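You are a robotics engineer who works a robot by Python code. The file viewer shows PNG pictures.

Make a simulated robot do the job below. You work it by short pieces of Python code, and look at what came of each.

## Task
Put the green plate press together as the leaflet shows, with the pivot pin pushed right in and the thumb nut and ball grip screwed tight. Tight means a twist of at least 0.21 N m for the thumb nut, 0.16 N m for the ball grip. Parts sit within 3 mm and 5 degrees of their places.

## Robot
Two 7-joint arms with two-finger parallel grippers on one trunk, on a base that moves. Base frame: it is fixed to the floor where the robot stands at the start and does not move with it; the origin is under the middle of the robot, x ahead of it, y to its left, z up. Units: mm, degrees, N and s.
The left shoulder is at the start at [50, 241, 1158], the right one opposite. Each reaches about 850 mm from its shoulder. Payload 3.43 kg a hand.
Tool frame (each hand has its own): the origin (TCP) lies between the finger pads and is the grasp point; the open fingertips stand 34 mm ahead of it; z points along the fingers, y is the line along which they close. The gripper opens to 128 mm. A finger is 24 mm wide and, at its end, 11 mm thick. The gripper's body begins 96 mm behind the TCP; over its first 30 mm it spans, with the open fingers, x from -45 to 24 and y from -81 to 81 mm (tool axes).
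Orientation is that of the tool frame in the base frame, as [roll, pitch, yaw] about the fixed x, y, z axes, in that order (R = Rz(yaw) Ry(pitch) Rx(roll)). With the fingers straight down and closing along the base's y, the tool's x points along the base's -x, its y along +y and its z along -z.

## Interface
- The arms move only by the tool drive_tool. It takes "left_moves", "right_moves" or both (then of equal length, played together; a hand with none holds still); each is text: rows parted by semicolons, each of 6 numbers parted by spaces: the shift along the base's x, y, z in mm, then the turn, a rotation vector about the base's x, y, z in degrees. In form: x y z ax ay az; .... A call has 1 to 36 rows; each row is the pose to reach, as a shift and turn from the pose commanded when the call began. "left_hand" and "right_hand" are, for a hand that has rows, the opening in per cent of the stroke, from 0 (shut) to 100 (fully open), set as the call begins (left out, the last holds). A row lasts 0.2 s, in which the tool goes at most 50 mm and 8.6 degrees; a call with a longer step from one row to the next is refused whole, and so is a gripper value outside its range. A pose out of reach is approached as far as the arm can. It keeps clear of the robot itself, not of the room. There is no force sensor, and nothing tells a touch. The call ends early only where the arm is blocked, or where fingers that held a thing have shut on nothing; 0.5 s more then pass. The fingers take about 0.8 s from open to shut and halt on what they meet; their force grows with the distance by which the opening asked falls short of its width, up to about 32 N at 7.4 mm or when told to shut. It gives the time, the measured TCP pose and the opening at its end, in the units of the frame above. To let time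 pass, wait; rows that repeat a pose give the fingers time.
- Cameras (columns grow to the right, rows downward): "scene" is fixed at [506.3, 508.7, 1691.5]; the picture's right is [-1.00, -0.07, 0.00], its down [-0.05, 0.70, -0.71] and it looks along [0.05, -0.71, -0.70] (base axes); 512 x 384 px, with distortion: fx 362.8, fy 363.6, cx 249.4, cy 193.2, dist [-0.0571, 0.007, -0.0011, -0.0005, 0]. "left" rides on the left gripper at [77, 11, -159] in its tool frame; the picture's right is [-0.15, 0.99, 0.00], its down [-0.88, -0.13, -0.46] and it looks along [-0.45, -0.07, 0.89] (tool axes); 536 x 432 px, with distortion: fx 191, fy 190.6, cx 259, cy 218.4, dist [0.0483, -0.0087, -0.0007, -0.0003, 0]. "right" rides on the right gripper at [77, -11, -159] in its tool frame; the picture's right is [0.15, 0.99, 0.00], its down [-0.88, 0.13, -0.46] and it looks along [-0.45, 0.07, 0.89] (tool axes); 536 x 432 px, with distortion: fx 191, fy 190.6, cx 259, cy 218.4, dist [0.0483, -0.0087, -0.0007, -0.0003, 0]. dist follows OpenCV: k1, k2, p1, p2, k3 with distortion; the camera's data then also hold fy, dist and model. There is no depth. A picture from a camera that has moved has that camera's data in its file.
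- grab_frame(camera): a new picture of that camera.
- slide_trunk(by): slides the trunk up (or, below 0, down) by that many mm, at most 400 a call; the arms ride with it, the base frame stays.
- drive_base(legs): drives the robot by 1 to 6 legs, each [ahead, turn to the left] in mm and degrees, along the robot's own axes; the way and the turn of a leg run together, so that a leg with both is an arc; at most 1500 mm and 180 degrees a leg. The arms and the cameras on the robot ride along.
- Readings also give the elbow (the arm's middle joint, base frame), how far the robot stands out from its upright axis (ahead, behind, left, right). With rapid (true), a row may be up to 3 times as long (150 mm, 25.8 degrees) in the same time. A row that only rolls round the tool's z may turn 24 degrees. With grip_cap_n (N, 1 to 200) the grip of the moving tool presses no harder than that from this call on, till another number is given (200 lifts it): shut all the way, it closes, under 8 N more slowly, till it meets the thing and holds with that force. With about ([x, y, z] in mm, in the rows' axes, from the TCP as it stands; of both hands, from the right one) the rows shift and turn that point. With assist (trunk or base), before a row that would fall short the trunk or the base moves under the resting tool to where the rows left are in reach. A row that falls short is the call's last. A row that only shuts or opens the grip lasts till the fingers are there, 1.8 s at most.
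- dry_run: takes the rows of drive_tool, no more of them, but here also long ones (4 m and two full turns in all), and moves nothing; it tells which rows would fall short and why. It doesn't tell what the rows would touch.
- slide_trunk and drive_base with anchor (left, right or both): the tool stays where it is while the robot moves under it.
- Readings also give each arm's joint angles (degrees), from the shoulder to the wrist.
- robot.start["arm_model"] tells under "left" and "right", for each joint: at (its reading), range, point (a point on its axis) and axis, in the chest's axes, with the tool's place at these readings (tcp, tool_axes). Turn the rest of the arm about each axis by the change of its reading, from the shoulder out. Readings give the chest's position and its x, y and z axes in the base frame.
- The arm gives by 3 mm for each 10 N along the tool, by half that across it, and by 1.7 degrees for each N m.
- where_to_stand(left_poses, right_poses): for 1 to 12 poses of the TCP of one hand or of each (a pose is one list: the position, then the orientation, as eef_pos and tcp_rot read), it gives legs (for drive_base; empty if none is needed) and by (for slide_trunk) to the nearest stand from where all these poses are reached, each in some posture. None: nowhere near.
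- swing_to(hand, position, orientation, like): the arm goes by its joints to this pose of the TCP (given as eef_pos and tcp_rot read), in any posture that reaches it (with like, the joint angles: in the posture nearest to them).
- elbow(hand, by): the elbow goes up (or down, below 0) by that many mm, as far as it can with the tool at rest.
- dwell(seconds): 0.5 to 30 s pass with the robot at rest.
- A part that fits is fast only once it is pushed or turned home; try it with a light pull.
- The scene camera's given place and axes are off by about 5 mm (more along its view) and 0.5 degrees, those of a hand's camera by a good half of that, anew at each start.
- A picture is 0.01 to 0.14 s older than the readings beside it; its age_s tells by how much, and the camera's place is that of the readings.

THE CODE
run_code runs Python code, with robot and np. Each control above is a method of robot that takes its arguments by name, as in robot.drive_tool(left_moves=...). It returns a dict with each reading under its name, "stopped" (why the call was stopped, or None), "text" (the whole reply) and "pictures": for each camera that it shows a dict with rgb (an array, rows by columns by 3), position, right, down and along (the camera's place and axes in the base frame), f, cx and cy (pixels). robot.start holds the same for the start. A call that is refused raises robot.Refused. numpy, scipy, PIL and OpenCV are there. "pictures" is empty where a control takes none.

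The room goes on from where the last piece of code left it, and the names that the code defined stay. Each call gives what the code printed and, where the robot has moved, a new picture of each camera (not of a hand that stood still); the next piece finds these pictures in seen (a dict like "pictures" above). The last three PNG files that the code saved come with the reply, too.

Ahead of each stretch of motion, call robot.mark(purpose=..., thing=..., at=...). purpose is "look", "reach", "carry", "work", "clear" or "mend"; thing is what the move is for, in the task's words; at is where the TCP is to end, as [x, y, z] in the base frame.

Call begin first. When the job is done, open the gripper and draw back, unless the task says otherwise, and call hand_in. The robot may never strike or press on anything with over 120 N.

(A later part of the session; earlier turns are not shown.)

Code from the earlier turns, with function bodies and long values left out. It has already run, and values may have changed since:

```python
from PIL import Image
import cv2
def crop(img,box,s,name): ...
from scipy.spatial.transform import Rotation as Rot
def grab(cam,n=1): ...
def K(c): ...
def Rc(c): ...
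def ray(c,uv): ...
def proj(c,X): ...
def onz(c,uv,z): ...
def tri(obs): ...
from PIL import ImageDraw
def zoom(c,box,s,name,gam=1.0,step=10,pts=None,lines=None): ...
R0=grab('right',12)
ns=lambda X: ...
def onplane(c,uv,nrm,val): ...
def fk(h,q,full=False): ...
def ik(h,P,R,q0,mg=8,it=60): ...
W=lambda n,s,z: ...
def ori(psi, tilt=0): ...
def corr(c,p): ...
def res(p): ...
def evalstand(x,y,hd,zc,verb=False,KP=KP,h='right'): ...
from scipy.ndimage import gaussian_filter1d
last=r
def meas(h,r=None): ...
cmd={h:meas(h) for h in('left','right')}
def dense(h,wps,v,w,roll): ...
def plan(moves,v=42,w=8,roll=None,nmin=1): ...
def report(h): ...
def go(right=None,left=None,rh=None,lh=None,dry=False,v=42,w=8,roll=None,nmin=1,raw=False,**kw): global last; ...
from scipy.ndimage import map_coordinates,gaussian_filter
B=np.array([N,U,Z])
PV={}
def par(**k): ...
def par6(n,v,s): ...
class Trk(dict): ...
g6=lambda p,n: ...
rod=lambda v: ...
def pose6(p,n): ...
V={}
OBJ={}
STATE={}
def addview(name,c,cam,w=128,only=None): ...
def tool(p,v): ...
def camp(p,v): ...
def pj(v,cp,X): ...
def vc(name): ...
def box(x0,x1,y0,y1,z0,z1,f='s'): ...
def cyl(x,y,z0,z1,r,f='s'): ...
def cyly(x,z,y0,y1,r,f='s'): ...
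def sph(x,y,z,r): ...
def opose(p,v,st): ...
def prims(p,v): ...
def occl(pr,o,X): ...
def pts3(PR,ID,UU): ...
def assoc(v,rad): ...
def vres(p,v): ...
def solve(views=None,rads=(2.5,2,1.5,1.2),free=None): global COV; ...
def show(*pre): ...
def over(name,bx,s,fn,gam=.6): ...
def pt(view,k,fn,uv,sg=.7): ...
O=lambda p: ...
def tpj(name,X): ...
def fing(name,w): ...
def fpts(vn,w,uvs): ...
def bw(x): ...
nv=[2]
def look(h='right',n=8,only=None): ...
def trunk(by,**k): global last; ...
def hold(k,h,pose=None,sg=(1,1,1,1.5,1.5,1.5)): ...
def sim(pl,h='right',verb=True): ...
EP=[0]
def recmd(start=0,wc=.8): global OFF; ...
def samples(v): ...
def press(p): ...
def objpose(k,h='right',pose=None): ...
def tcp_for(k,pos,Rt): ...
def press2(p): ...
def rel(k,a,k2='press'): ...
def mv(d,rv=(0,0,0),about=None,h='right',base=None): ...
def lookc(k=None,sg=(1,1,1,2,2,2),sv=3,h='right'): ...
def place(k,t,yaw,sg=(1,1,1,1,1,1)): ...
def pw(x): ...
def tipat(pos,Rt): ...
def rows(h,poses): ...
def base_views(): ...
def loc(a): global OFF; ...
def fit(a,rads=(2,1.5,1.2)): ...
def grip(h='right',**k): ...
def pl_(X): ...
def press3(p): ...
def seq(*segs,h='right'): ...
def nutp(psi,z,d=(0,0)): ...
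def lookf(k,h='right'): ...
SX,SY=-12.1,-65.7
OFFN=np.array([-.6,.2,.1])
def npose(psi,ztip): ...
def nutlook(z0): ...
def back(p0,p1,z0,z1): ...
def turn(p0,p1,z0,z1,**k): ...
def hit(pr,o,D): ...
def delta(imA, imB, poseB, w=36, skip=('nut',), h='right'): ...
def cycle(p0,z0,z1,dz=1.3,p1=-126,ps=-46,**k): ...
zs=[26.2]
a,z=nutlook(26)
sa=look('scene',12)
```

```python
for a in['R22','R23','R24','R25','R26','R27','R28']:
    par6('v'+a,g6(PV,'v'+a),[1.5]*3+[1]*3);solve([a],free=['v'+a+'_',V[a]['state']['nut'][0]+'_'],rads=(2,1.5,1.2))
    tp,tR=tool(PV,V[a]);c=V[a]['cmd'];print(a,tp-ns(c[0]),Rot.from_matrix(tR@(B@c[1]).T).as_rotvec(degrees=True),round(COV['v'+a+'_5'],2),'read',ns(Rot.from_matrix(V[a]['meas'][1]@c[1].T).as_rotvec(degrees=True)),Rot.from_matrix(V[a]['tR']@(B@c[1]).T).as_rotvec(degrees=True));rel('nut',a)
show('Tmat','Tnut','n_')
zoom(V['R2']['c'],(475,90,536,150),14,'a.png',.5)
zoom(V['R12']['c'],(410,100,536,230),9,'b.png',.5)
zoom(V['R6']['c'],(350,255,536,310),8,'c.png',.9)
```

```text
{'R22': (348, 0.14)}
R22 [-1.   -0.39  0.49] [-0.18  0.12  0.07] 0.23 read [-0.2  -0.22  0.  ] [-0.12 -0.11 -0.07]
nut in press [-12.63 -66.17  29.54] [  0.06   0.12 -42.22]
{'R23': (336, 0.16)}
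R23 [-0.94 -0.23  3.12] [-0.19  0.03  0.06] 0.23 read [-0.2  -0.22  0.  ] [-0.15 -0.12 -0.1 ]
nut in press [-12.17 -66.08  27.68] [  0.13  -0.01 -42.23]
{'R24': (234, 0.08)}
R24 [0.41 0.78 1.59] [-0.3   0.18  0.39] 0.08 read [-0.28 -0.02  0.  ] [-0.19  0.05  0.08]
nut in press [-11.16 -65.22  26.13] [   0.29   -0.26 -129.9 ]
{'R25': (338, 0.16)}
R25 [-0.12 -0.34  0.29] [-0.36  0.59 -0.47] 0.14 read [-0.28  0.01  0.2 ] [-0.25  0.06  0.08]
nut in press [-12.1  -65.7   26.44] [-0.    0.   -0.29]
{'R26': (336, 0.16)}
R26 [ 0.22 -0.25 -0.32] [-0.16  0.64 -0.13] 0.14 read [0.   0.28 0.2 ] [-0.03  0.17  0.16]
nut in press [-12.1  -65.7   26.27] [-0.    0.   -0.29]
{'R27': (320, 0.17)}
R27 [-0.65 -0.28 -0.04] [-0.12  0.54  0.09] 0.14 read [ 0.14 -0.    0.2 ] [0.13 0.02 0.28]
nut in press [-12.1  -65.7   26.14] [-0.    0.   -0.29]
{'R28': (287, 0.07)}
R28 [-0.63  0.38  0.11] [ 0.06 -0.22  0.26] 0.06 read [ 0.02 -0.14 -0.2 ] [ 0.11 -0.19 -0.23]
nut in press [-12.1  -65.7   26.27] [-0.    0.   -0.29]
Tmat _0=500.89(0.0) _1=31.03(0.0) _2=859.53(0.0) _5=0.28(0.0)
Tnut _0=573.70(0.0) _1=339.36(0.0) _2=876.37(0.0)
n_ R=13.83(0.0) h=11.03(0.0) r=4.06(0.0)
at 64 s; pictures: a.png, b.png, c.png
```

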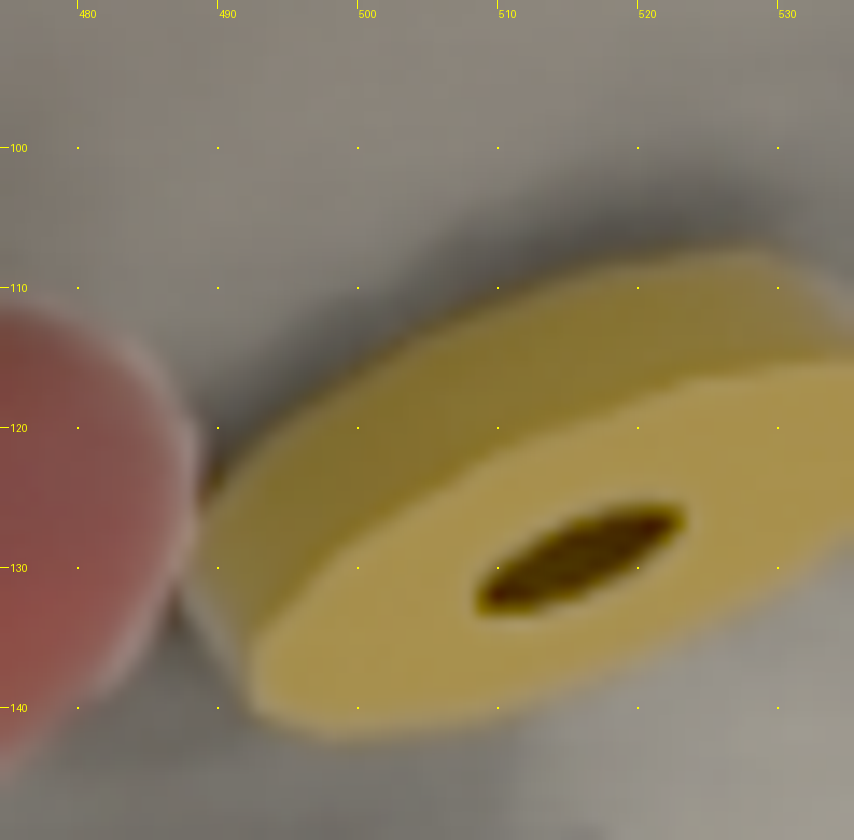

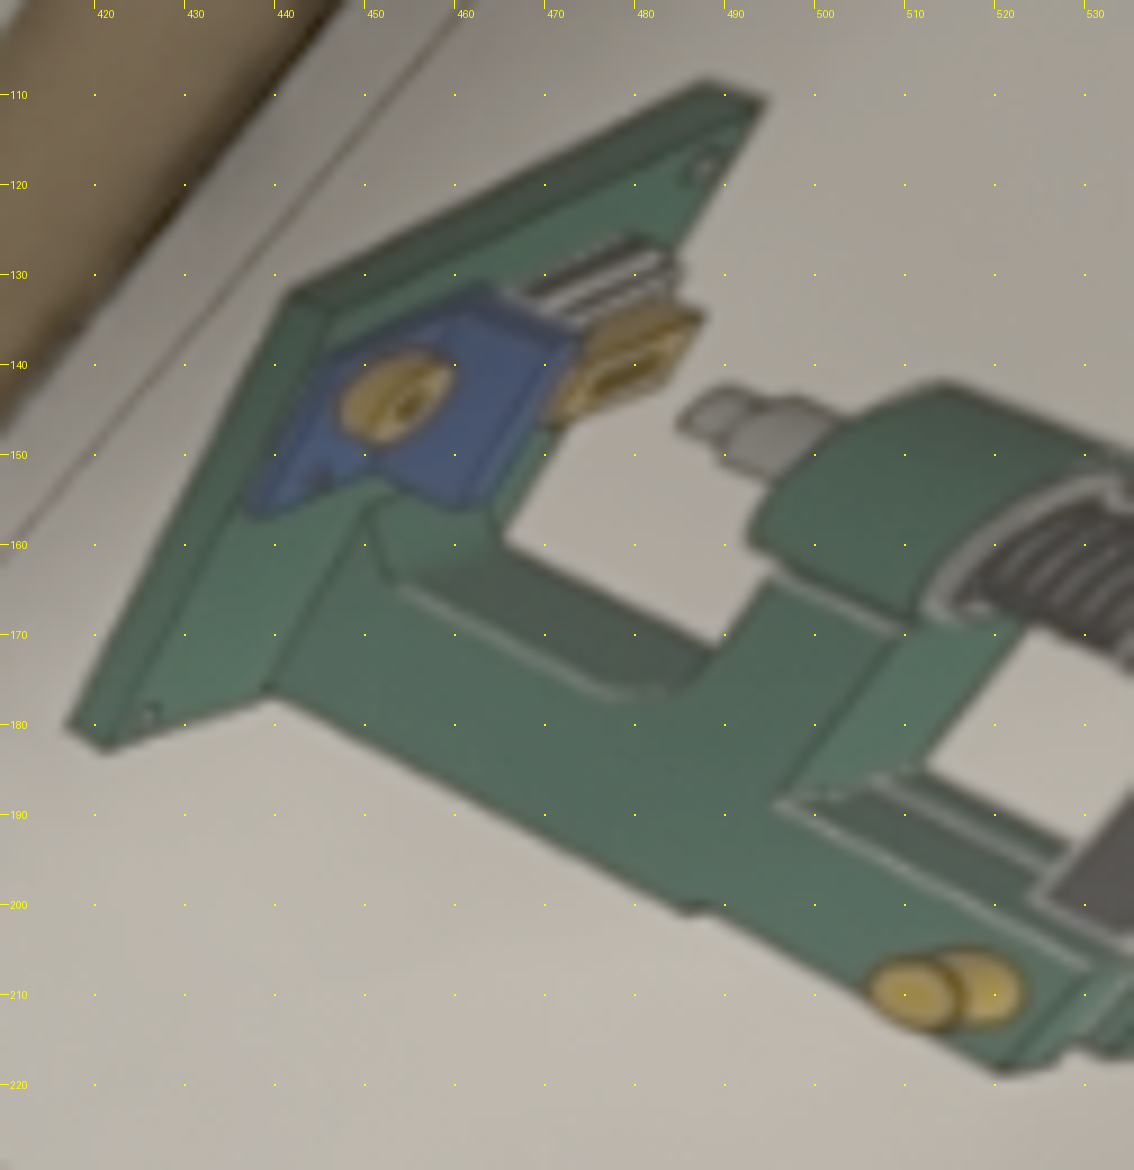

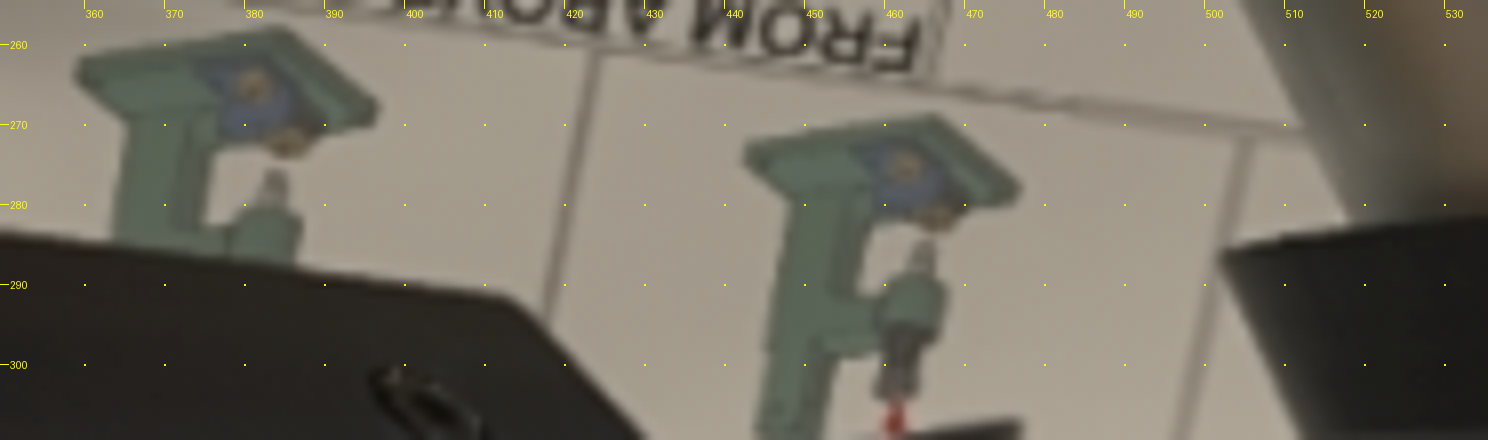

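```python
def outline(a,k='nut',r=14,z=0,span=2):
    v=V[a];t,_=opose(PV,v,v['state'][k]);cp=camp(PV,v);an=np.radians(np.arange(0,360,2));rr=np.arange(r-span,r+span,.05)
    X=t+np.stack([np.cos(an)[:,None]*rr,np.sin(an)[:,None]*rr,z+0*an[:,None]*rr],-1);uv=pj(v,cp,X.reshape(-1,3))
    I=v['img'];g=map_coordinates(.3*I[...,0]+.59*I[...,1]+.11*I[...,2],[uv[:,1],uv[:,0]],order=3).reshape(len(an),-1)
    d=np.abs(np.gradient(g,axis=1))**3;return an,(d*rr).sum(1)/d.sum(1)
import matplotlib;matplotlib.use('Agg');import matplotlib.pyplot as plt
plt.figure(figsize=(14,8))
for i,a in enumerate(['R22','R23','R25','R26','R27']):
    an,r_=outline(a);plt.plot(np.degrees(an),r_+i*.6,label=a);h_=r_-gaussian_filter1d(r_,6,mode='wrap');m=(an>np.radians(50))&(an<np.radians(220))
    print(a,[(n,round(abs(c),3),round(np.degrees(np.angle(c))/n,1)) for n in(12,14,16,18,20,24) for c in[2*np.mean(h_[m]*np.exp(1j*n*an[m]))]])
plt.legend();plt.grid();plt.savefig('a.png')
```

```text
Traceback (most recent call last):
  File "code51", line 7, in <module>
    import matplotlib;matplotlib.use('Agg');import matplotlib.pyplot as plt
    ^^^^^^^^^^^^^^^^^
ModuleNotFoundError: No module named 'matplotlib'
at 64 s; pictures: none, as the robot has not moved
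```

```python
im=Image.new('RGB',(1440,700),'white');dr=ImageDraw.Draw(im)
for i,a in enumerate(['R22','R23','R25','R26','R27']):
    an,r_=outline(a);dr.line([(np.degrees(x)*4,100+i*120-(y-14)*80) for x,y in zip(an,r_)],fill='black');h_=r_-gaussian_filter1d(r_,6,mode='wrap');m=(an>np.radians(50))&(an<np.radians(220))
    print(a,' '.join('%d:%.3f@%.1f'%(n,abs(c),np.degrees(np.angle(c))/n) for n in(12,14,16,18,20,24) for c in[2*np.mean(h_[m]*np.exp(1j*n*an[m]))]))
im.save('a.png')
def nutpix(a):
    v=V[a];I=v['img'];y=(I[...,0]+I[...,1])/2-I[...,2]
    an,r_=outline(a,r=4,span=1.2);A=np.c_[np.ones(len(an)),np.cos(an),np.sin(an)];c=np.linalg.lstsq(A,r_,rcond=None)[0]
    t,_=opose(PV,v,v['state']['nut']);return pj(v,camp(PV,v),t+[c[1],c[2],0])[0],c
for a in['R22','R23','R24','R25','R26','R27','R28']:print(a,*nutpix(a))
def sink(a,b):
    d=delta(V[a]['c']['rgb'],V[b]['c']['rgb'],V[b]['cmd']);v=V[b];q=dict(PV)
    for i in range(6):q['v%s_%d'%(b,i)]+=d[i]
    X=pw([SX,SY,26]);u0=pj(v,camp(PV,v),X)[0];u1=pj(v,camp(q,v),X)[0];g=pj(v,camp(q,v),X+[0,0,1])[0]-u1;e=nutpix(a)[0]-nutpix(b)[0]-(u1-u0)
    print(a,b,d,e,'sank',e@g/(g@g))
sink('R25','R26');sink('R26','R27');sink('R25','R27')
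Image.fromarray(np.hstack([cv2.resize((255*(V[a]['img'][200:222,243:265]/255)**.6).astype(np.uint8),None,fx=10,fy=10,interpolation=cv2.INTER_CUBIC) for a in['R22','R23','R25','R26','R27','R24','R28']])).save('b.png')
```

```text
R22 12:0.176@-5.0 14:0.066@-2.2 16:0.114@1.4 18:0.075@6.2 20:0.058@8.4 24:0.060@-4.2
R23 12:0.195@-5.5 14:0.050@-2.5 16:0.122@1.0 18:0.056@5.6 20:0.081@8.6 24:0.077@-4.7
R25 12:0.191@-4.0 14:0.020@9.6 16:0.018@9.4 18:0.002@-5.7 20:0.039@8.4 24:0.045@-4.0
R26 12:0.156@12.6 14:0.040@5.1 16:0.017@2.5 18:0.037@8.7 20:0.015@-1.2 24:0.035@-3.0
R27 12:0.162@0.8 14:0.021@-9.0 16:0.021@-7.2 18:0.029@7.7 20:0.020@-8.1 24:0.048@1.7
R22 [254.39 209.98] [ 4.04 -0.02 -0.02]
R23 [254.4  209.87] [ 4.03 -0.03 -0.01]
R24 [254.29 209.76] [ 4.09 -0.03 -0.15]
R25 [253.96 210.21] [4.12 0.08 0.03]
R26 [254.32 211.15] [ 4.1  -0.   -0.06]
R27 [253.78 210.72] [ 4.11 -0.02 -0.04]
R28 [254.23 210.88] [ 4.11 -0.07 -0.1 ]
R25 R26 [-0.74 -0.16  2.15 -0.14 -0.16 -1.35] [0.01 0.23] sank 0.5777851730532205
R26 R27 [ 0.74  0.03  0.32 -0.04  0.05 -0.21] [0.07 0.07] sank 0.1633949587557814
R25 R27 [-0.03  0.03  2.37 -0.28 -0.16 -1.57] [-0.    0.33] sank 0.8152142248116135
at 64 s; pictures: a.png, b.png
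```

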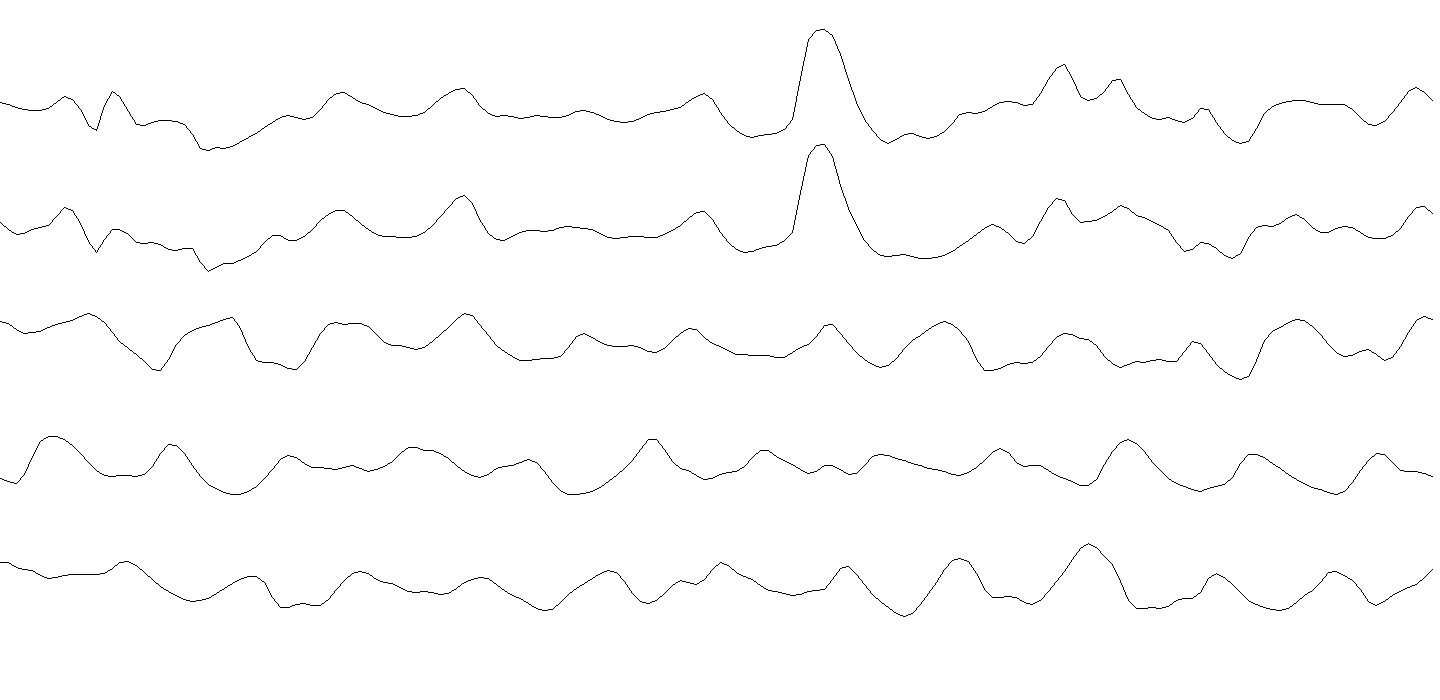

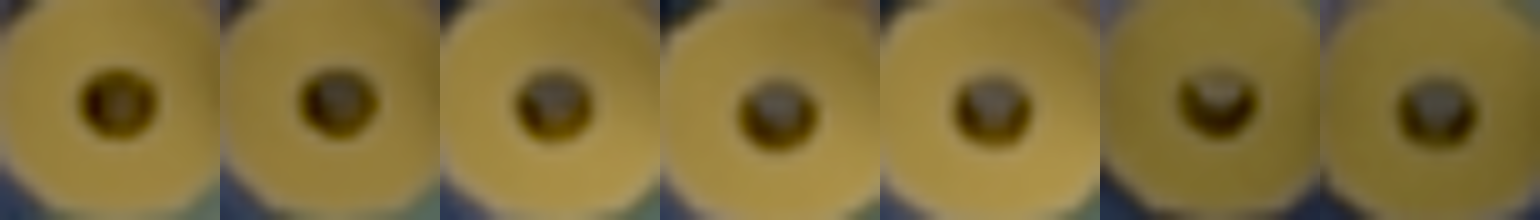

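```python
def phase(a):
    an,r_=outline(a);h_=r_-gaussian_filter1d(r_,6,mode='wrap');c=2*np.mean(h_*np.exp(12j*an));return round(abs(c),2),round(np.degrees(np.angle(c))/12%30,1)
def lag(h='right'):
    p,R=meas(h);return ns(p-cmd[h][0]),ns(Rot.from_matrix(R@cmd[h][1].T).as_rotvec(degrees=True))
import io,contextlib
zt=15.7
def cyc(fast=True):
    global zt
    with contextlib.redirect_stdout(io.StringIO()) as f:
        A=grab('right',4)['rgb'];go(right=[cmd['right']],rh=34.5);d=delta(A,grab('right',4)['rgb'],cmd['right'])
        z1=max(15.2,zs[-1]-9.5)
        go(right=[npose(p_,z) for p_,z in zip(np.linspace(-126,-46,5)[1:],np.linspace(zt,z1,5)[1:])],raw=True,rapid=True)
        a,z=nutlook(zs[-1]-.3);zs.append(z)
        grip();w0=last['right_width'];zt=z1-.5;n=5 if fast else 10
        go(right=[npose(p_,z) for p_,z in zip(np.linspace(-46,-126,n+1)[1:],np.linspace(z1,zt,n))],raw=True,rapid=fast)
    if 'STOPPED' in f.getvalue():print(f.getvalue());return False
    l=lag();print('prev give',d,a,'z %.2f'%z,phase(a),'w',w0,last['right_width'],'lag',*l)
    return l[1][2]<.2 and last['right_width']>23
for i in range(7):
    if not cyc():break
```

```text
prev give [ 0.27 -0.22  1.19 -0.01 -0.01  0.45] R30 z 25.49 (np.float64(0.17), np.float64(10.6)) w 26.9 26.9 lag [-1.73  0.21  0.32] [-0.2 -0.1 -0.1]
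prev give [ 0.12  0.01  1.16 -0.   -0.01  0.57] R31 z 25.69 (np.float64(0.16), np.float64(21.0)) w 26.8 26.5 lag [-0.27  0.04  0.61] [ 0.06  0.08 -0.2 ]
prev give [-0.06 -0.09 -0.07 -0.05  0.    0.39] R32 z 25.47 (np.float64(0.14), np.float64(0.1)) w 25.0 25.0 lag [-0.9  -1.08  0.51] [0.06 0.08 0.1 ]
prev give [-1.12 -0.64 -0.17 -0.05  0.04  0.14] R33 z 24.68 (np.float64(0.16), np.float64(17.2)) w 26.4 26.4 lag [-1.25  0.08 -1.17] [ 0.1 -0.2  0.1]
prev give [ 0.09  0.08  0.03 -0.01 -0.03  0.58] R34 z 24.54 (np.float64(0.19), np.float64(27.2)) w 26.9 26.9 lag [-0.32 -0.09  0.1 ] [-0.26 -0.18 -0.1 ]
prev give [ 0.27  0.04  1.05 -0.05 -0.    0.98] R35 z 23.79 (np.float64(0.19), np.float64(5.9)) w 26.5 26.5 lag [ 0.72 -1.08 -1.9 ] [ 0.04  0.22 -0.3 ]
prev give [-0.06  0.04 -0.07 -0.06  0.07  0.34] R36 z 23.79 (np.float64(0.14), np.float64(16.9)) w 25.1 25.1 lag [-2.14 -0.38 -0.3 ] [-0.08  0.06 -0.3 ]
at 94 s; pictures: scene
```

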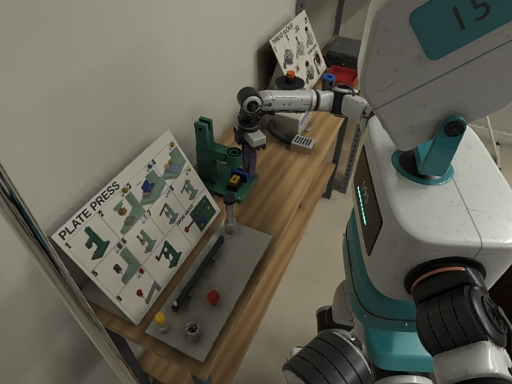

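```python
for i in range(7):
    if not cyc():break
```

```text
prev give [ 0.09 -0.47  1.12 -0.02 -0.01  0.21] R37 z 23.82 (np.float64(0.17), np.float64(2.7)) w 26.4 26.4 lag [-0.25  0.26  0.8 ] [-0.06 -0.08 -0.3 ]
prev give [ 0.   -0.13  0.05  0.06 -0.03  0.47] R38 z 23.45 (np.float64(0.18), np.float64(13.0)) w 27.1 27.1 lag [-1.04  0.91 -0.3 ] [-0.02  0.14 -0.  ]
prev give [ 0.05 -0.18  0.06  0.01 -0.02  0.12] R39 z 23.37 (np.float64(0.16), np.float64(22.6)) w 26.7 26.6 lag [-0.62  0.65  0.8 ] [-0.04 -0.22  0.2 ]
prev give [-0.   -0.02 -0.01  0.02  0.01  0.29] R40 z 22.52 (np.float64(0.17), np.float64(2.7)) w 24.9 24.9 lag [-0.62 -0.43 -0.7 ] [-0.08  0.06 -0.3 ]
prev give [-0.51 -0.79 -0.1  -0.06  0.05  0.25] R41 z 22.60 (np.float64(0.12), np.float64(16.5)) w 26.2 26.2 lag [-0.82 -0.19 -0.3 ] [-0.2 -0.1 -0.1]
prev give [ 0.22 -0.03  0.07 -0.01  0.01  1.  ] R42 z 22.96 (np.float64(0.18), np.float64(26.4)) w 26.8 26.8 lag [-0.52  0.15  0.1 ] [-0.  -0.  -0.2]
prev give [ 0.03 -0.14  0.02  0.02  0.    0.41] R43 z 21.68 (np.float64(0.19), np.float64(6.7)) w 26.9 26.9 lag [-0.71 -0.46 -0.8 ] [-0.2 -0.1 -0.2]
at 124 s; pictures: scene
```

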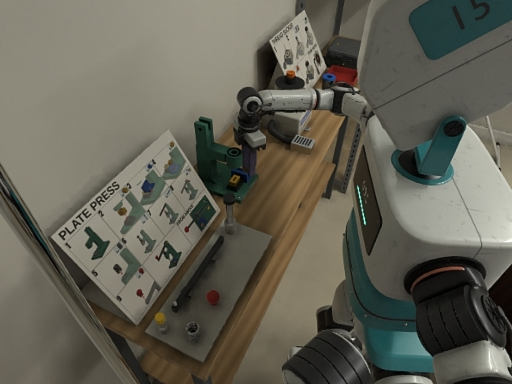

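```python
ph=[6.7]
for i in range(4):
    ok=cyc(False);ph.append(phase('R%d'%nv[0])[1])
    if not ok or abs((ph[-1]-ph[-2]+15)%30-15)<3:break
```

```text
prev give [ 0.01 -0.07  0.02  0.04 -0.01  0.53] R44 z 21.97 (np.float64(0.12), np.float64(15.9)) w 25.1 25.4 lag [-4.83 -4.46  0.3 ] [-0.69  0.75 -0.  ]
right cmd [ 676.07 -169.67  917.1 ] meas-cmd [ 0.4  -0.02 -0.1 ] rot -0.10 0.20 -0.00 w 34.8 q [  20.   69.  -18.  105. -108.   98.  168.] chest 1222.0 t 130.0
right cmd [ 684.92 -169.05  917.6 ] meas-cmd [-0.62  0.52 -1.4 ] rot 0.00 -0.00 0.20 w 34.8 q [  26.   71.  -26.  103. -106.   95.   88.] chest 1222.0 t 131.2
R45 camtool-cmd [-0.84  0.71  0.61]
{'R45': (343, 0.2)}
nut in press [-12.1  -65.7   22.08] [-0.    0.   -0.29]
tool-cmd [-0.09 -0.07  0.05] [-0.01  0.22 -0.04]
right cmd [ 684.92 -169.05  917.6 ] meas-cmd [-0.59 -0.65 -1.7 ] rot 0.00 -0.00 -0.30 w 25.8 q [  26.   71.  -26.  103. -106.   95.   89.] chest 1222.0 t 131.9
STOPPED clock: 134.6
left_eef_pos: [439.0, 399.4, 1122.8]
left_tcp_rot: [-179.9, 0.1, -179.8]
left_width: 127.8
left_joint angles: [128.4, 90.3, -95.6, 132.1, 113.3, -113.7, 46.9]
left_elbow: [241.1, 586.6, 1229.9]
right_eef_pos: [551.8, -418.4, 915.8]
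right_tcp_rot: [-179.9, -3.7, -140.8]
right_width: 0.0
right_joint angles: [20.1, 70.4, -19.4, 105.3, -108.6, 100.1, 161.6]
right_elbow: [278.5, -495.8, 1121.7]
right joints allow a turn about the tool's z of: [10.0, -330.0]
trunk travel left (down, up): [-392.0, 9.0]
robot x, y, heading: [170.3, 33.4, -0.2]
stands out: [446.0, 280.0, 613.0, 599.0]
chest position: [173.7, 34.4, 1220.9]
chest axes: [[1.0, -0.0004, 0.0012], [0.0004, 1.0, 0.0006], [-0.0012, -0.0006, 1.0]]
stopped in row 10 (right hand): the held thing left the tool; the commanded pose is now the measured one
right cmd [ 667.07 -185.89  915.8 ] meas-cmd [0. 0. 0.] rot 0.00 0.00 0.00 w 0.0 q [  20.   70.  -19.  105. -109.  100.  162.] chest 1220.9 t 134.6
at 135 s; pictures: scene, right
```

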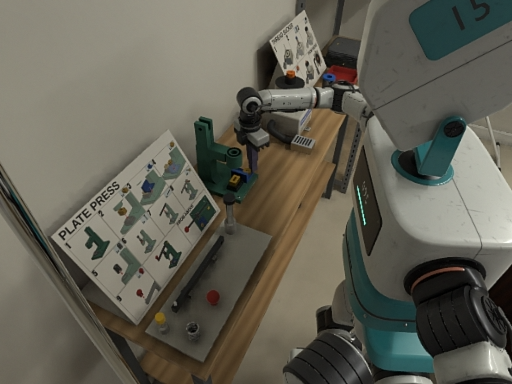

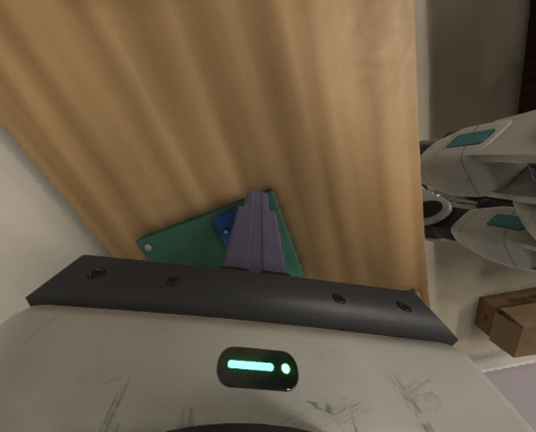

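```python
print(ph);EP[0]=1
def cpose(psi,ztip,off=1):
    Rt=ori(psi,0);return(bw(pw([SX,SY,ztip+34])-OFFN)+off*Rt[:,0],Rt)
robot.mark(purpose='mend',thing='thumb nut',at=list(cpose(-76,15.2)[0]))
go(right=[cpose(-114,15.5,28)],rh=36)
go(right=[cpose(-92,15.5,14),cpose(-76,15.5,1)],v=7)
a,z=nutlook(22);print(phase(a));over(a,(195,150,310,250),9,'a.png')
```

```text
[6.7, np.float64(15.9), np.float64(0.4)]
right cmd [ 668.74 -189.67  917.9 ] meas-cmd [1.57 3.23 0.1 ] rot 0.30 0.19 0.00 w 35.9 q [  16.   74.  -16.  106. -105.   94.  155.] chest 1220.9 t 135.6
right cmd [ 680.37 -165.06  917.9 ] meas-cmd [ 2.14  5.39 -0.6 ] rot 0.51 0.44 0.20 w 36.1 q [  25.   68.  -23.  103. -108.   98.  118.] chest 1220.9 t 137.1
R46 camtool-cmd [2.68 2.82 0.64]
{'R46': (470, 0.2)}
nut in press [-12.1  -65.7   21.97] [-0.    0.   -0.29]
tool-cmd [3.35 3.19 0.21] [0.65 0.37 0.22]
(np.float64(0.11), np.float64(27.7))
at 137 s; pictures: scene, right, a.png
```

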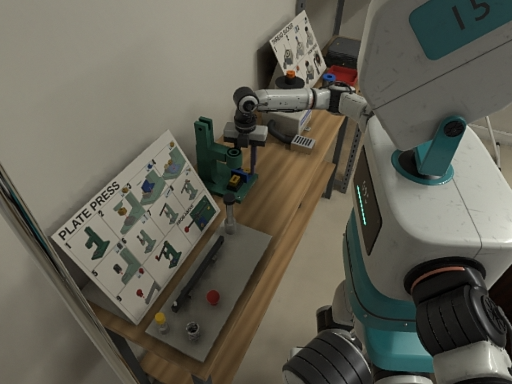

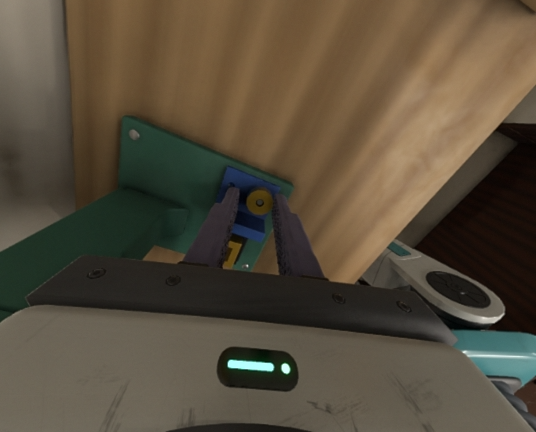

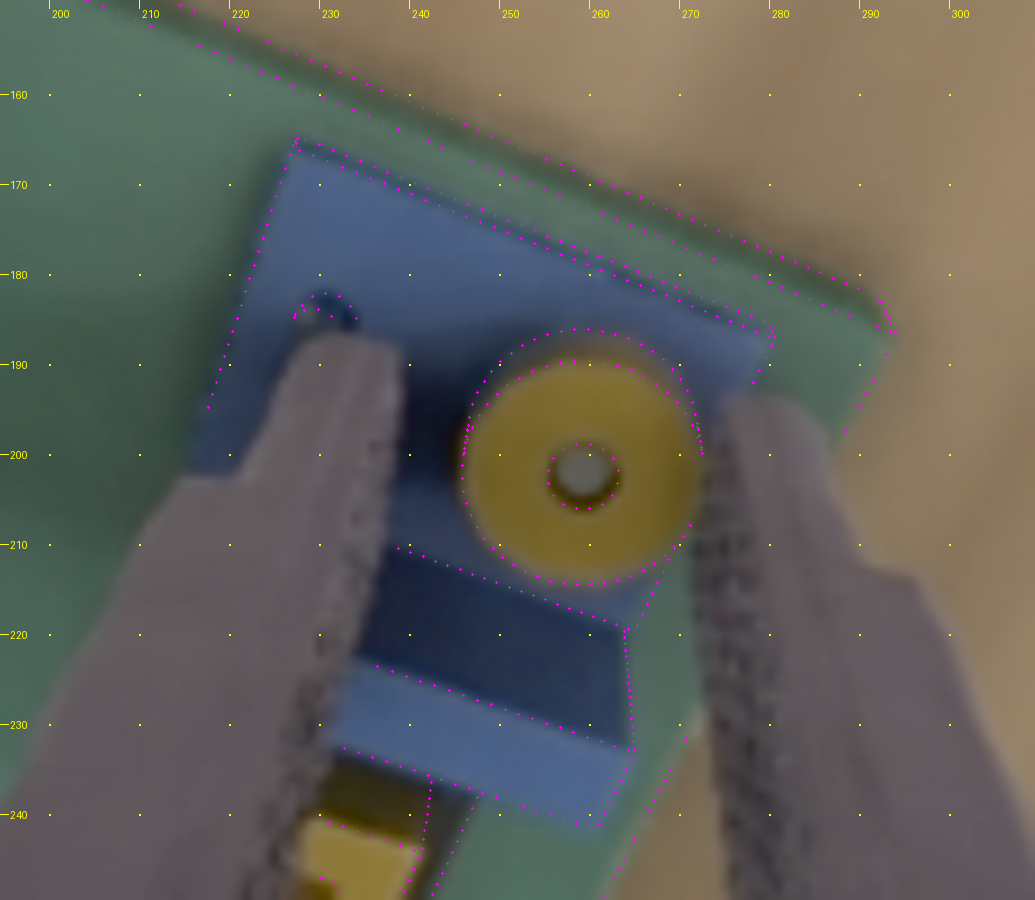

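```python
def resync(d,rv,h='right'):cmd[h]=(cmd[h][0]+bw(d),rod(bw(rv))@cmd[h][1])
resync([3.3,3.3,0],[.6,.35,0])
robot.mark(purpose='work',thing='thumb nut',at=list(cpose(-96,15.2)[0]))
go(right=[cpose(-77,15.2,1)])
a,z=nutlook(22);print(phase(a))
grip()
go(right=[cpose(p_,15.2,1) for p_ in(-81,-85,-89)],raw=True)
a,z=nutlook(22);par6('v'+a,g6(PV,'v'+a),[1.5]*3+[1]*3);solve([a],free=['v'+a+'_']);print(phase(a),Rot.from_matrix(tool(PV,V[a])[1]@(B@cmd['right'][1]).T).as_rotvec(degrees=True))
```

```text
right cmd [ 680.35 -165.06  917.6 ] meas-cmd [-0.46  0.59 -1.1 ] rot -0.39 -0.09 0.10 w 36.2 q [  24.   70.  -23.  105. -108.   97.  120.] chest 1220.9 t 137.7
R47 camtool-cmd [-0.93 -0.12  0.4 ]
{'R47': (444, 0.19)}
nut in press [-12.1  -65.7   22.35] [-0.    0.   -0.29]
tool-cmd [ 0.29  0.92 -0.13] [-0.15 -0.19  0.18]
(np.float64(0.17), np.float64(0.4))
right cmd [ 680.35 -165.06  917.6 ] meas-cmd [-0.78  0.58 -1.1 ] rot -0.29 -0.07 0.10 w 26.9 q [  24.   70.  -23.  105. -108.   97.  120.] chest 1220.9 t 138.4
right cmd [ 680.14 -165.09  917.6 ] meas-cmd [-1.5   0.23 -0.5 ] rot -0.40 -0.01 0.10 w 26.1 q [  24.   69.  -22.  105. -108.   98.  132.] chest 1220.9 t 139.4
R48 camtool-cmd [ 0.16 -0.73  0.69]
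{'R48': (371, 0.23)}
nut in press [-12.09 -65.7   22.28] [-0.    0.   -0.29]
tool-cmd [ 0.2   0.19 -0.36] [-0.27 -0.1   0.23]
{'R48': (366, 0.17)}
(np.float64(0.3), np.float64(0.0)) [-0.47 -0.37  0.38]
at 139 s; pictures: scene, right
```

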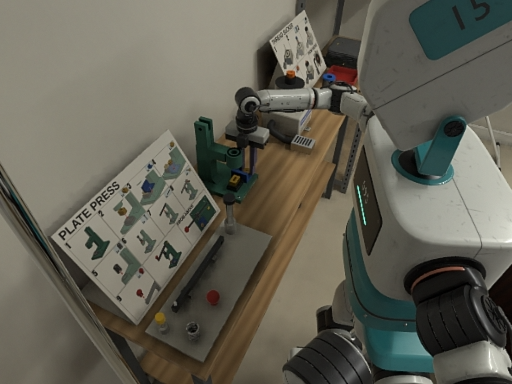

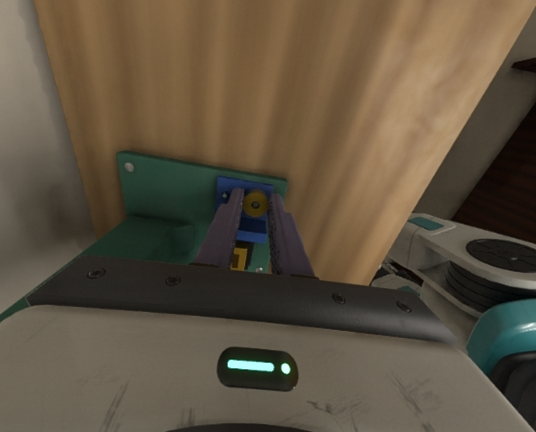

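```python
robot.mark(purpose='clear',thing='thumb nut',at=list(mv([-25,0,45])[0]))
A=grab('right',4)['rgb'];go(right=[cmd['right']],rh=36);print(delta(A,grab('right',4)['rgb'],cmd['right']))
a,z=nutlook(22);print(phase(a))
place('nut',pw([SX,SY,22.1]),0,sg=(.5,.5,1,.01,.01,.01))
go(right=[mv([0,0,24]),mv([-30,-2,48],[0,0,6])],v=25)
last=robot.elbow(hand='right',by=200);print(last['stopped'],ns(np.array(last['right_elbow'])));report('right')
a=look();fit(a);show('Pnut','Pfence','Tpress');rel('nut',a);rel('fence',a);rel('die',a)
over(a,(110,110,290,270),7,'a.png')
zoom(V['R19']['c'],(130,130,240,260),9,'b.png',.6)
```

```text
right cmd [ 680.14 -165.09  917.6 ] meas-cmd [-1.5   0.23 -0.5 ] rot -0.40 -0.01 0.00 w 36.2 q [  24.   69.  -22.  105. -108.   98.  132.] chest 1220.9 t 140.2
[ 0.01  0.03 -0.02  0.01  0.02  0.37]
R49 camtool-cmd [ 0.21 -0.72  0.7 ]
{'R49': (420, 0.22)}
nut in press [-12.1  -65.7   22.18] [-0.    0.   -0.29]
tool-cmd [ 0.05 -0.05 -0.11] [-0.3  -0.11  0.03]
(np.float64(0.16), np.float64(29.4))
right cmd [ 650.14 -167.09  965.6 ] meas-cmd [-1.36  0.52  0.6 ] rot -0.15 -0.42 0.40 w 36.2 q [ 21.  78. -17. 114. -99.  98. 131.] chest 1220.9 t 141.3
None [ 437.25 -378.52 1227.8 ]
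right cmd [ 650.14 -167.09  965.6 ] meas-cmd [-1.3   1.73 -0.9 ] rot -0.00 0.00 0.40 w 36.2 q [ 109.   85. -114.  113.  -90.   85.  132.] chest 1220.7 t 144.7
R50 camtool-cmd [-1.49  0.62 -1.06]
{'R50': (392, 0.21)}
{'R12': (932, 0.08), 'R13': (786, 0.18), 'R14': (596, 0.19), 'R18': (705, 0.08), 'R19': (1041, 0.09), 'R20': (429, 0.11), 'R21': (383, 0.13), 'R50': (380, 0.17)}
loc [-0.37  0.57 -0.55] [-0.08 -0.07  0.41]
Pnut 24_0=679.53(0.1) 24_1=-163.89(0.1) 24_2=895.50(3.0) 25_0=679.53(0.1) 25_1=-163.89(0.1) 25_2=894.00(3.0) 26_0=679.53(0.1) 26_1=-163.89(0.1) 26_2=894.05(3.0) 27_0=679.53(0.1) 27_1=-163.89(0.1) 27_2=894.50(3.0) 29_0=679.53(0.1) 29_1=-163.89(0.1) 29_2=894.28(3.0) 30_0=679.53(0.1) 30_1=-163.89(0.1) 30_2=893.69(3.0) 31_0=679.53(0.1) 31_1=-163.89(0.1) 31_2=893.89(3.0) 32_0=679.53(0.1) 32_1=-163.89(0.1) 32_2=893.67(3.0) 33_0=679.53(0.1) 33_1=-163.89(0.1) 33_2=892.88(3.0) 34_0=679.53(0.1) 34_1=-163.89(0.1) 34_2=892.74(3.0) 35_0=679.53(0.1) 35_1=-163.89(0.1) 35_2=891.99(3.0) 36_0=679.53(0.1) 36_1=-163.89(0.1) 36_2=891.99(3.0) 37_0=679.53(0.1) 37_1=-163.89(0.1) 37_2=892.02(3.0) 38_0=679.53(0.1) 38_1=-163.89(0.1) 38_2=891.65(3.0) 39_0=679.53(0.1) 39_1=-163.89(0.1) 39_2=891.57(3.0) 40_0=679.53(0.1) 40_1=-163.89(0.1) 40_2=890.72(3.0) 41_0=679.53(0.1) 41_1=-163.89(0.1) 41_2=890.80(3.0) 42_0=679.53(0.1) 42_1=-163.89(0.1) 42_2=891.16(3.0) 43_0=679.53(0.1) 43_1=-163.89(0.1) 43_2=889.88(3.0) 44_0=679.53(0.1) 44_1=-163.89(0.1) 44_2=890.17(3.0) 45_0=679.53(0.1) 45_1=-163.89(0.1) 45_2=890.50(3.0) 46_0=679.53(0.1) 46_1=-163.89(0.1) 46_2=890.50(3.0) 47_0=679.53(0.1) 47_1=-163.89(0.1) 47_2=890.50(3.0) 48_0=679.53(0.1) 48_1=-163.89(0.1) 48_2=890.50(3.0) 49_0=679.53(0.3) 49_1=-163.90(0.4) 49_2=890.69(0.9)
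Pfence 17_0=692.25(0.3) 17_1=-127.72(0.4) 17_2=868.03(0.6) 17_3=-0.03(0.5) 17_4=-1.14(0.5) 17_5=0.05(0.3)
Tpress _0=691.14(0.2) _1=-98.22(0.2) _2=868.55(0.4) _5=0.27(0.1)
nut in press [-11.92 -65.62  22.15] [-0.    0.   -0.27]
fence in press [  0.97 -29.51  -0.52] [-0.03 -1.14 -0.21]
die in press [ 0.02 -0.16 34.2 ] [0.31 0.31 0.65]
at 145 s; pictures: scene, right, a.png, b.png
```

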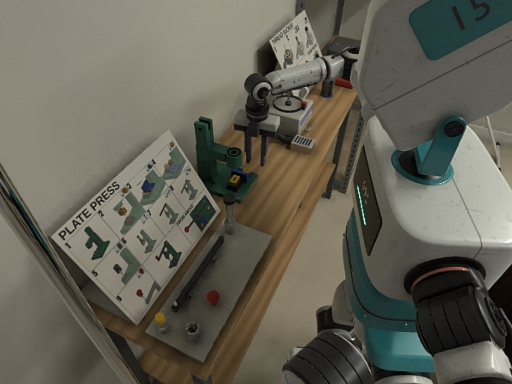

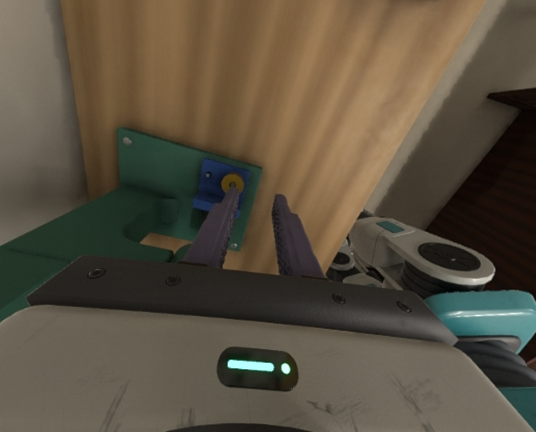

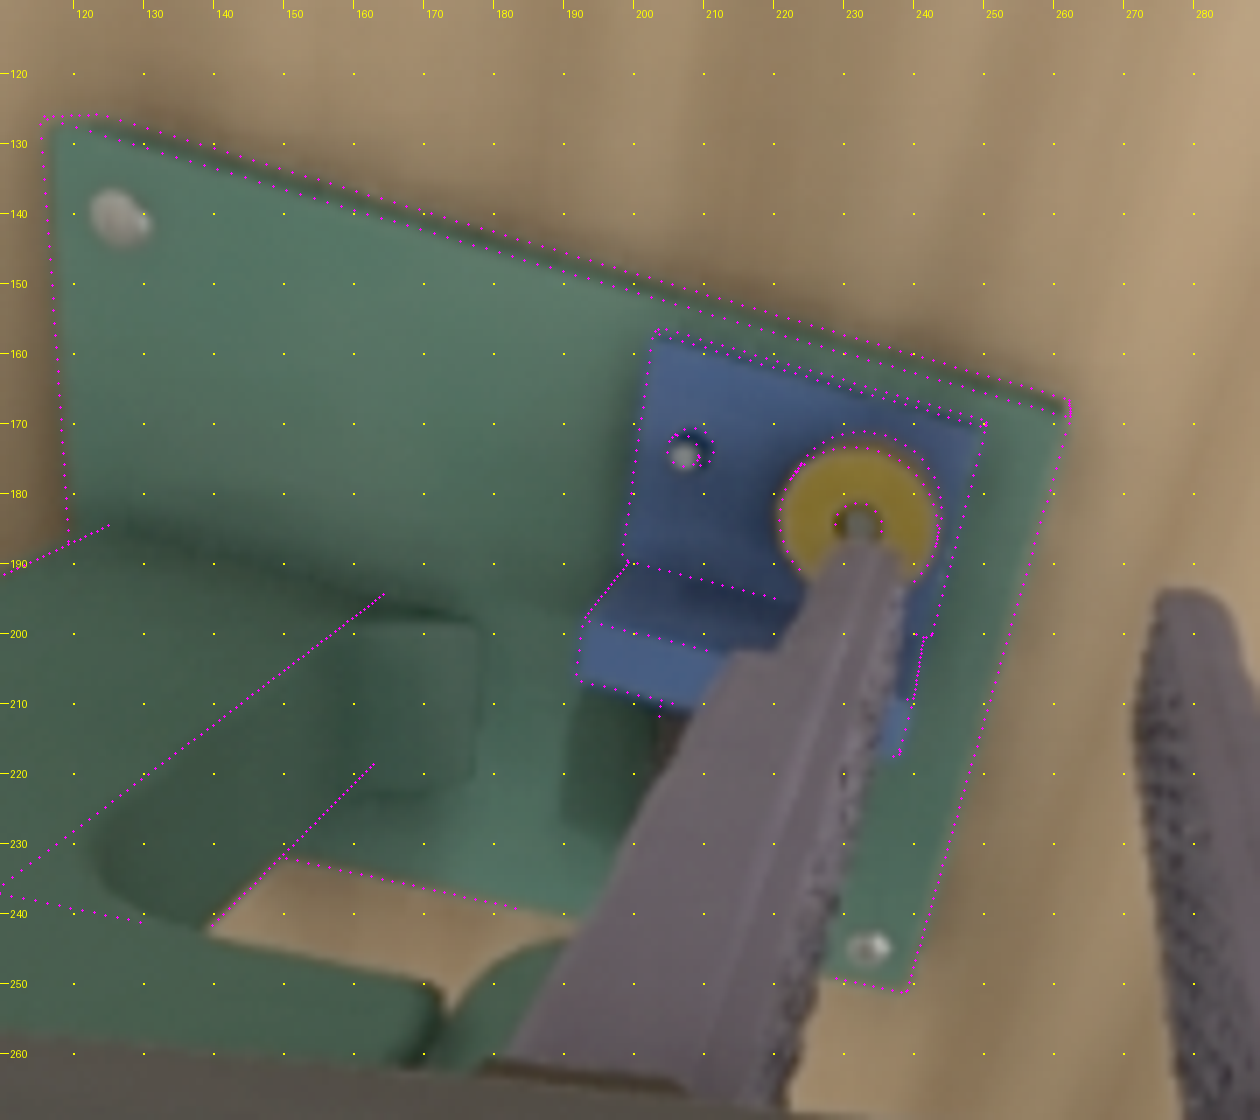

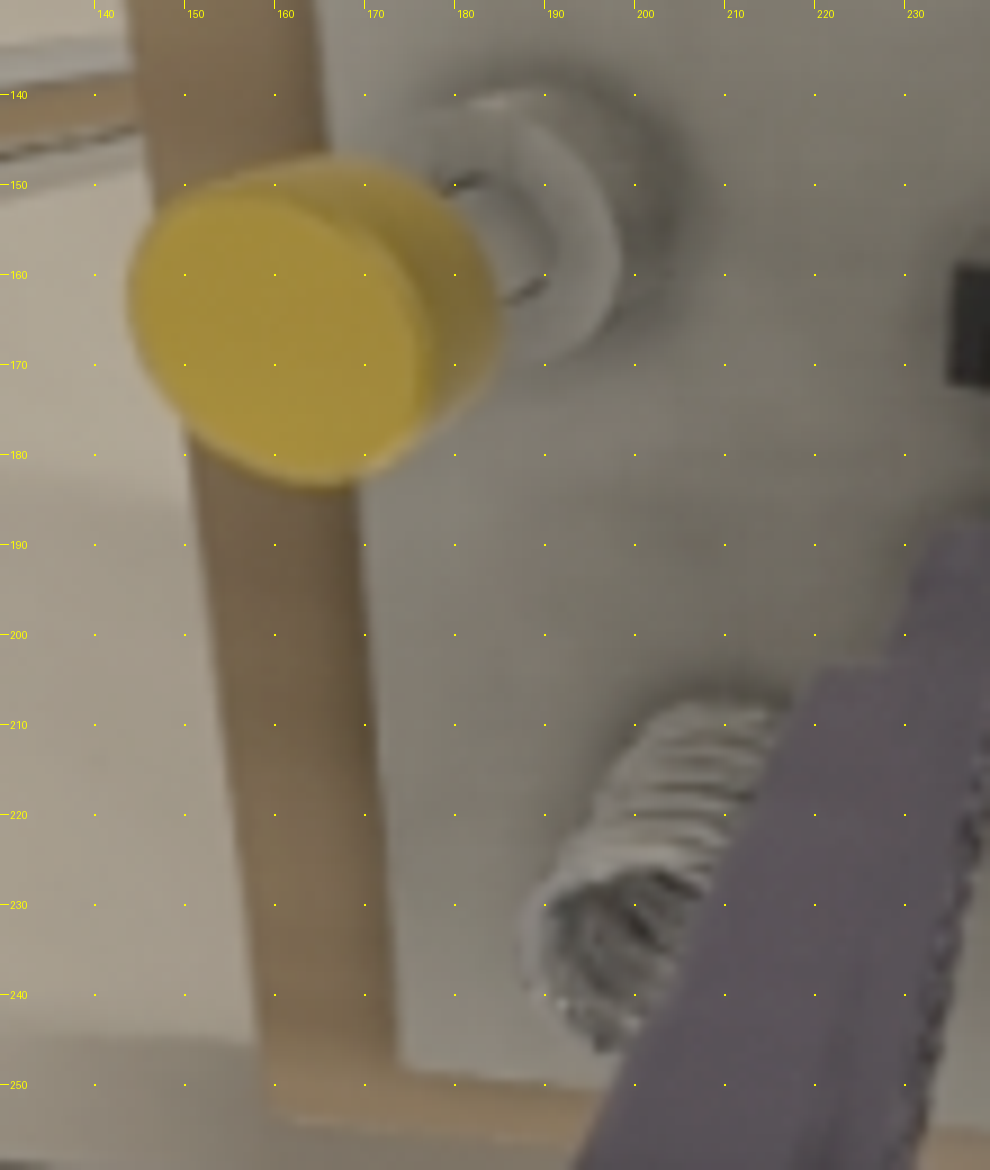

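```python
par6('Tspring',[547,385,899,0,0,0],[5,5,4,.01,.01,.01]);par(s_R=(15,1.5),s_h=(39.5,3),s_r=(11,1.5))
OBJ['spring']=lambda p:[cyl(0,0,-p['s_h'],0,p['s_R']),cyl(0,0,0,0,p['s_r'],'h')]
STATE['spring']=('Tspring',)
for n_ in['S0','L0','L1','R18','R19']:V[n_]['state']['spring']=STATE['spring']
Rs=ori(-25,0)
path=[tipat([590,-110,945],ori(-72)),tipat([552,0,955],ori(-58)),tipat([547,385,950],Rs)]
_=go(right=path+[tipat([547,385,878],Rs)],dry=True);sim({'right':_['right'][-3:]})
robot.mark(purpose='reach',thing='spring',at=list(tipat([547,385,878],Rs)[0]))
go(right=path,rh=50,v=46)
a=look();fit(a,rads=(2.5,2,1.5,1.2));show('Tspring','s_','Tpin','i_');over(a,(200,110,310,230),9,'a.png');over('R19',(175,195,230,255),12,'b.png')
```

```text
16 rows every row is in reach
[  97.  -12. -101.   59.  -77.   83.  116.] 0.0 elbow [ 530.   76. 1254.] d 552
[  94.  -15. -103.   54.  -79.   81.  114.] 0.0 elbow [ 523.   88. 1235.] d 561
[  89.  -16. -106.   52.  -81.   77.  113.] 0.0 elbow [ 520.   92. 1212.] d 565
right cmd [547.37 384.43 984.55] meas-cmd [-0.74 -0.97 -0.65] rot -0.08 -0.40 0.20 w 50.1 q [  98.  -15. -104.   55.  -74.   82.  114.] chest 1221.4 t 147.9
R51 camtool-cmd [-2.85 -0.54  0.68]
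{'R51': (846, 0.13)}
{'R13': (786, 0.18), 'R14': (594, 0.19), 'R18': (719, 0.09), 'R19': (1063, 0.08), 'R20': (431, 0.1), 'R21': (384, 0.16), 'R50': (371, 0.17), 'R51': (775, 0.09)}
loc [-2.43 -0.8   0.17] [-0.12 -0.25  0.18]
Tspring _0=548.53(0.4) _1=385.87(0.3) _2=898.76(0.7)
s_ R=14.53(0.2) h=36.13(0.8) r=11.20(0.2)
Tpin _0=619.21(0.3) _1=406.09(0.4) _2=928.08(0.6) _3=-0.42(0.4) _4=-0.18(0.3)
i_ R=10.98(0.1) h=14.37(0.6) r=4.74(0.1) L=64.69(1.3)
at 148 s; pictures: scene, right, a.png, b.png
```

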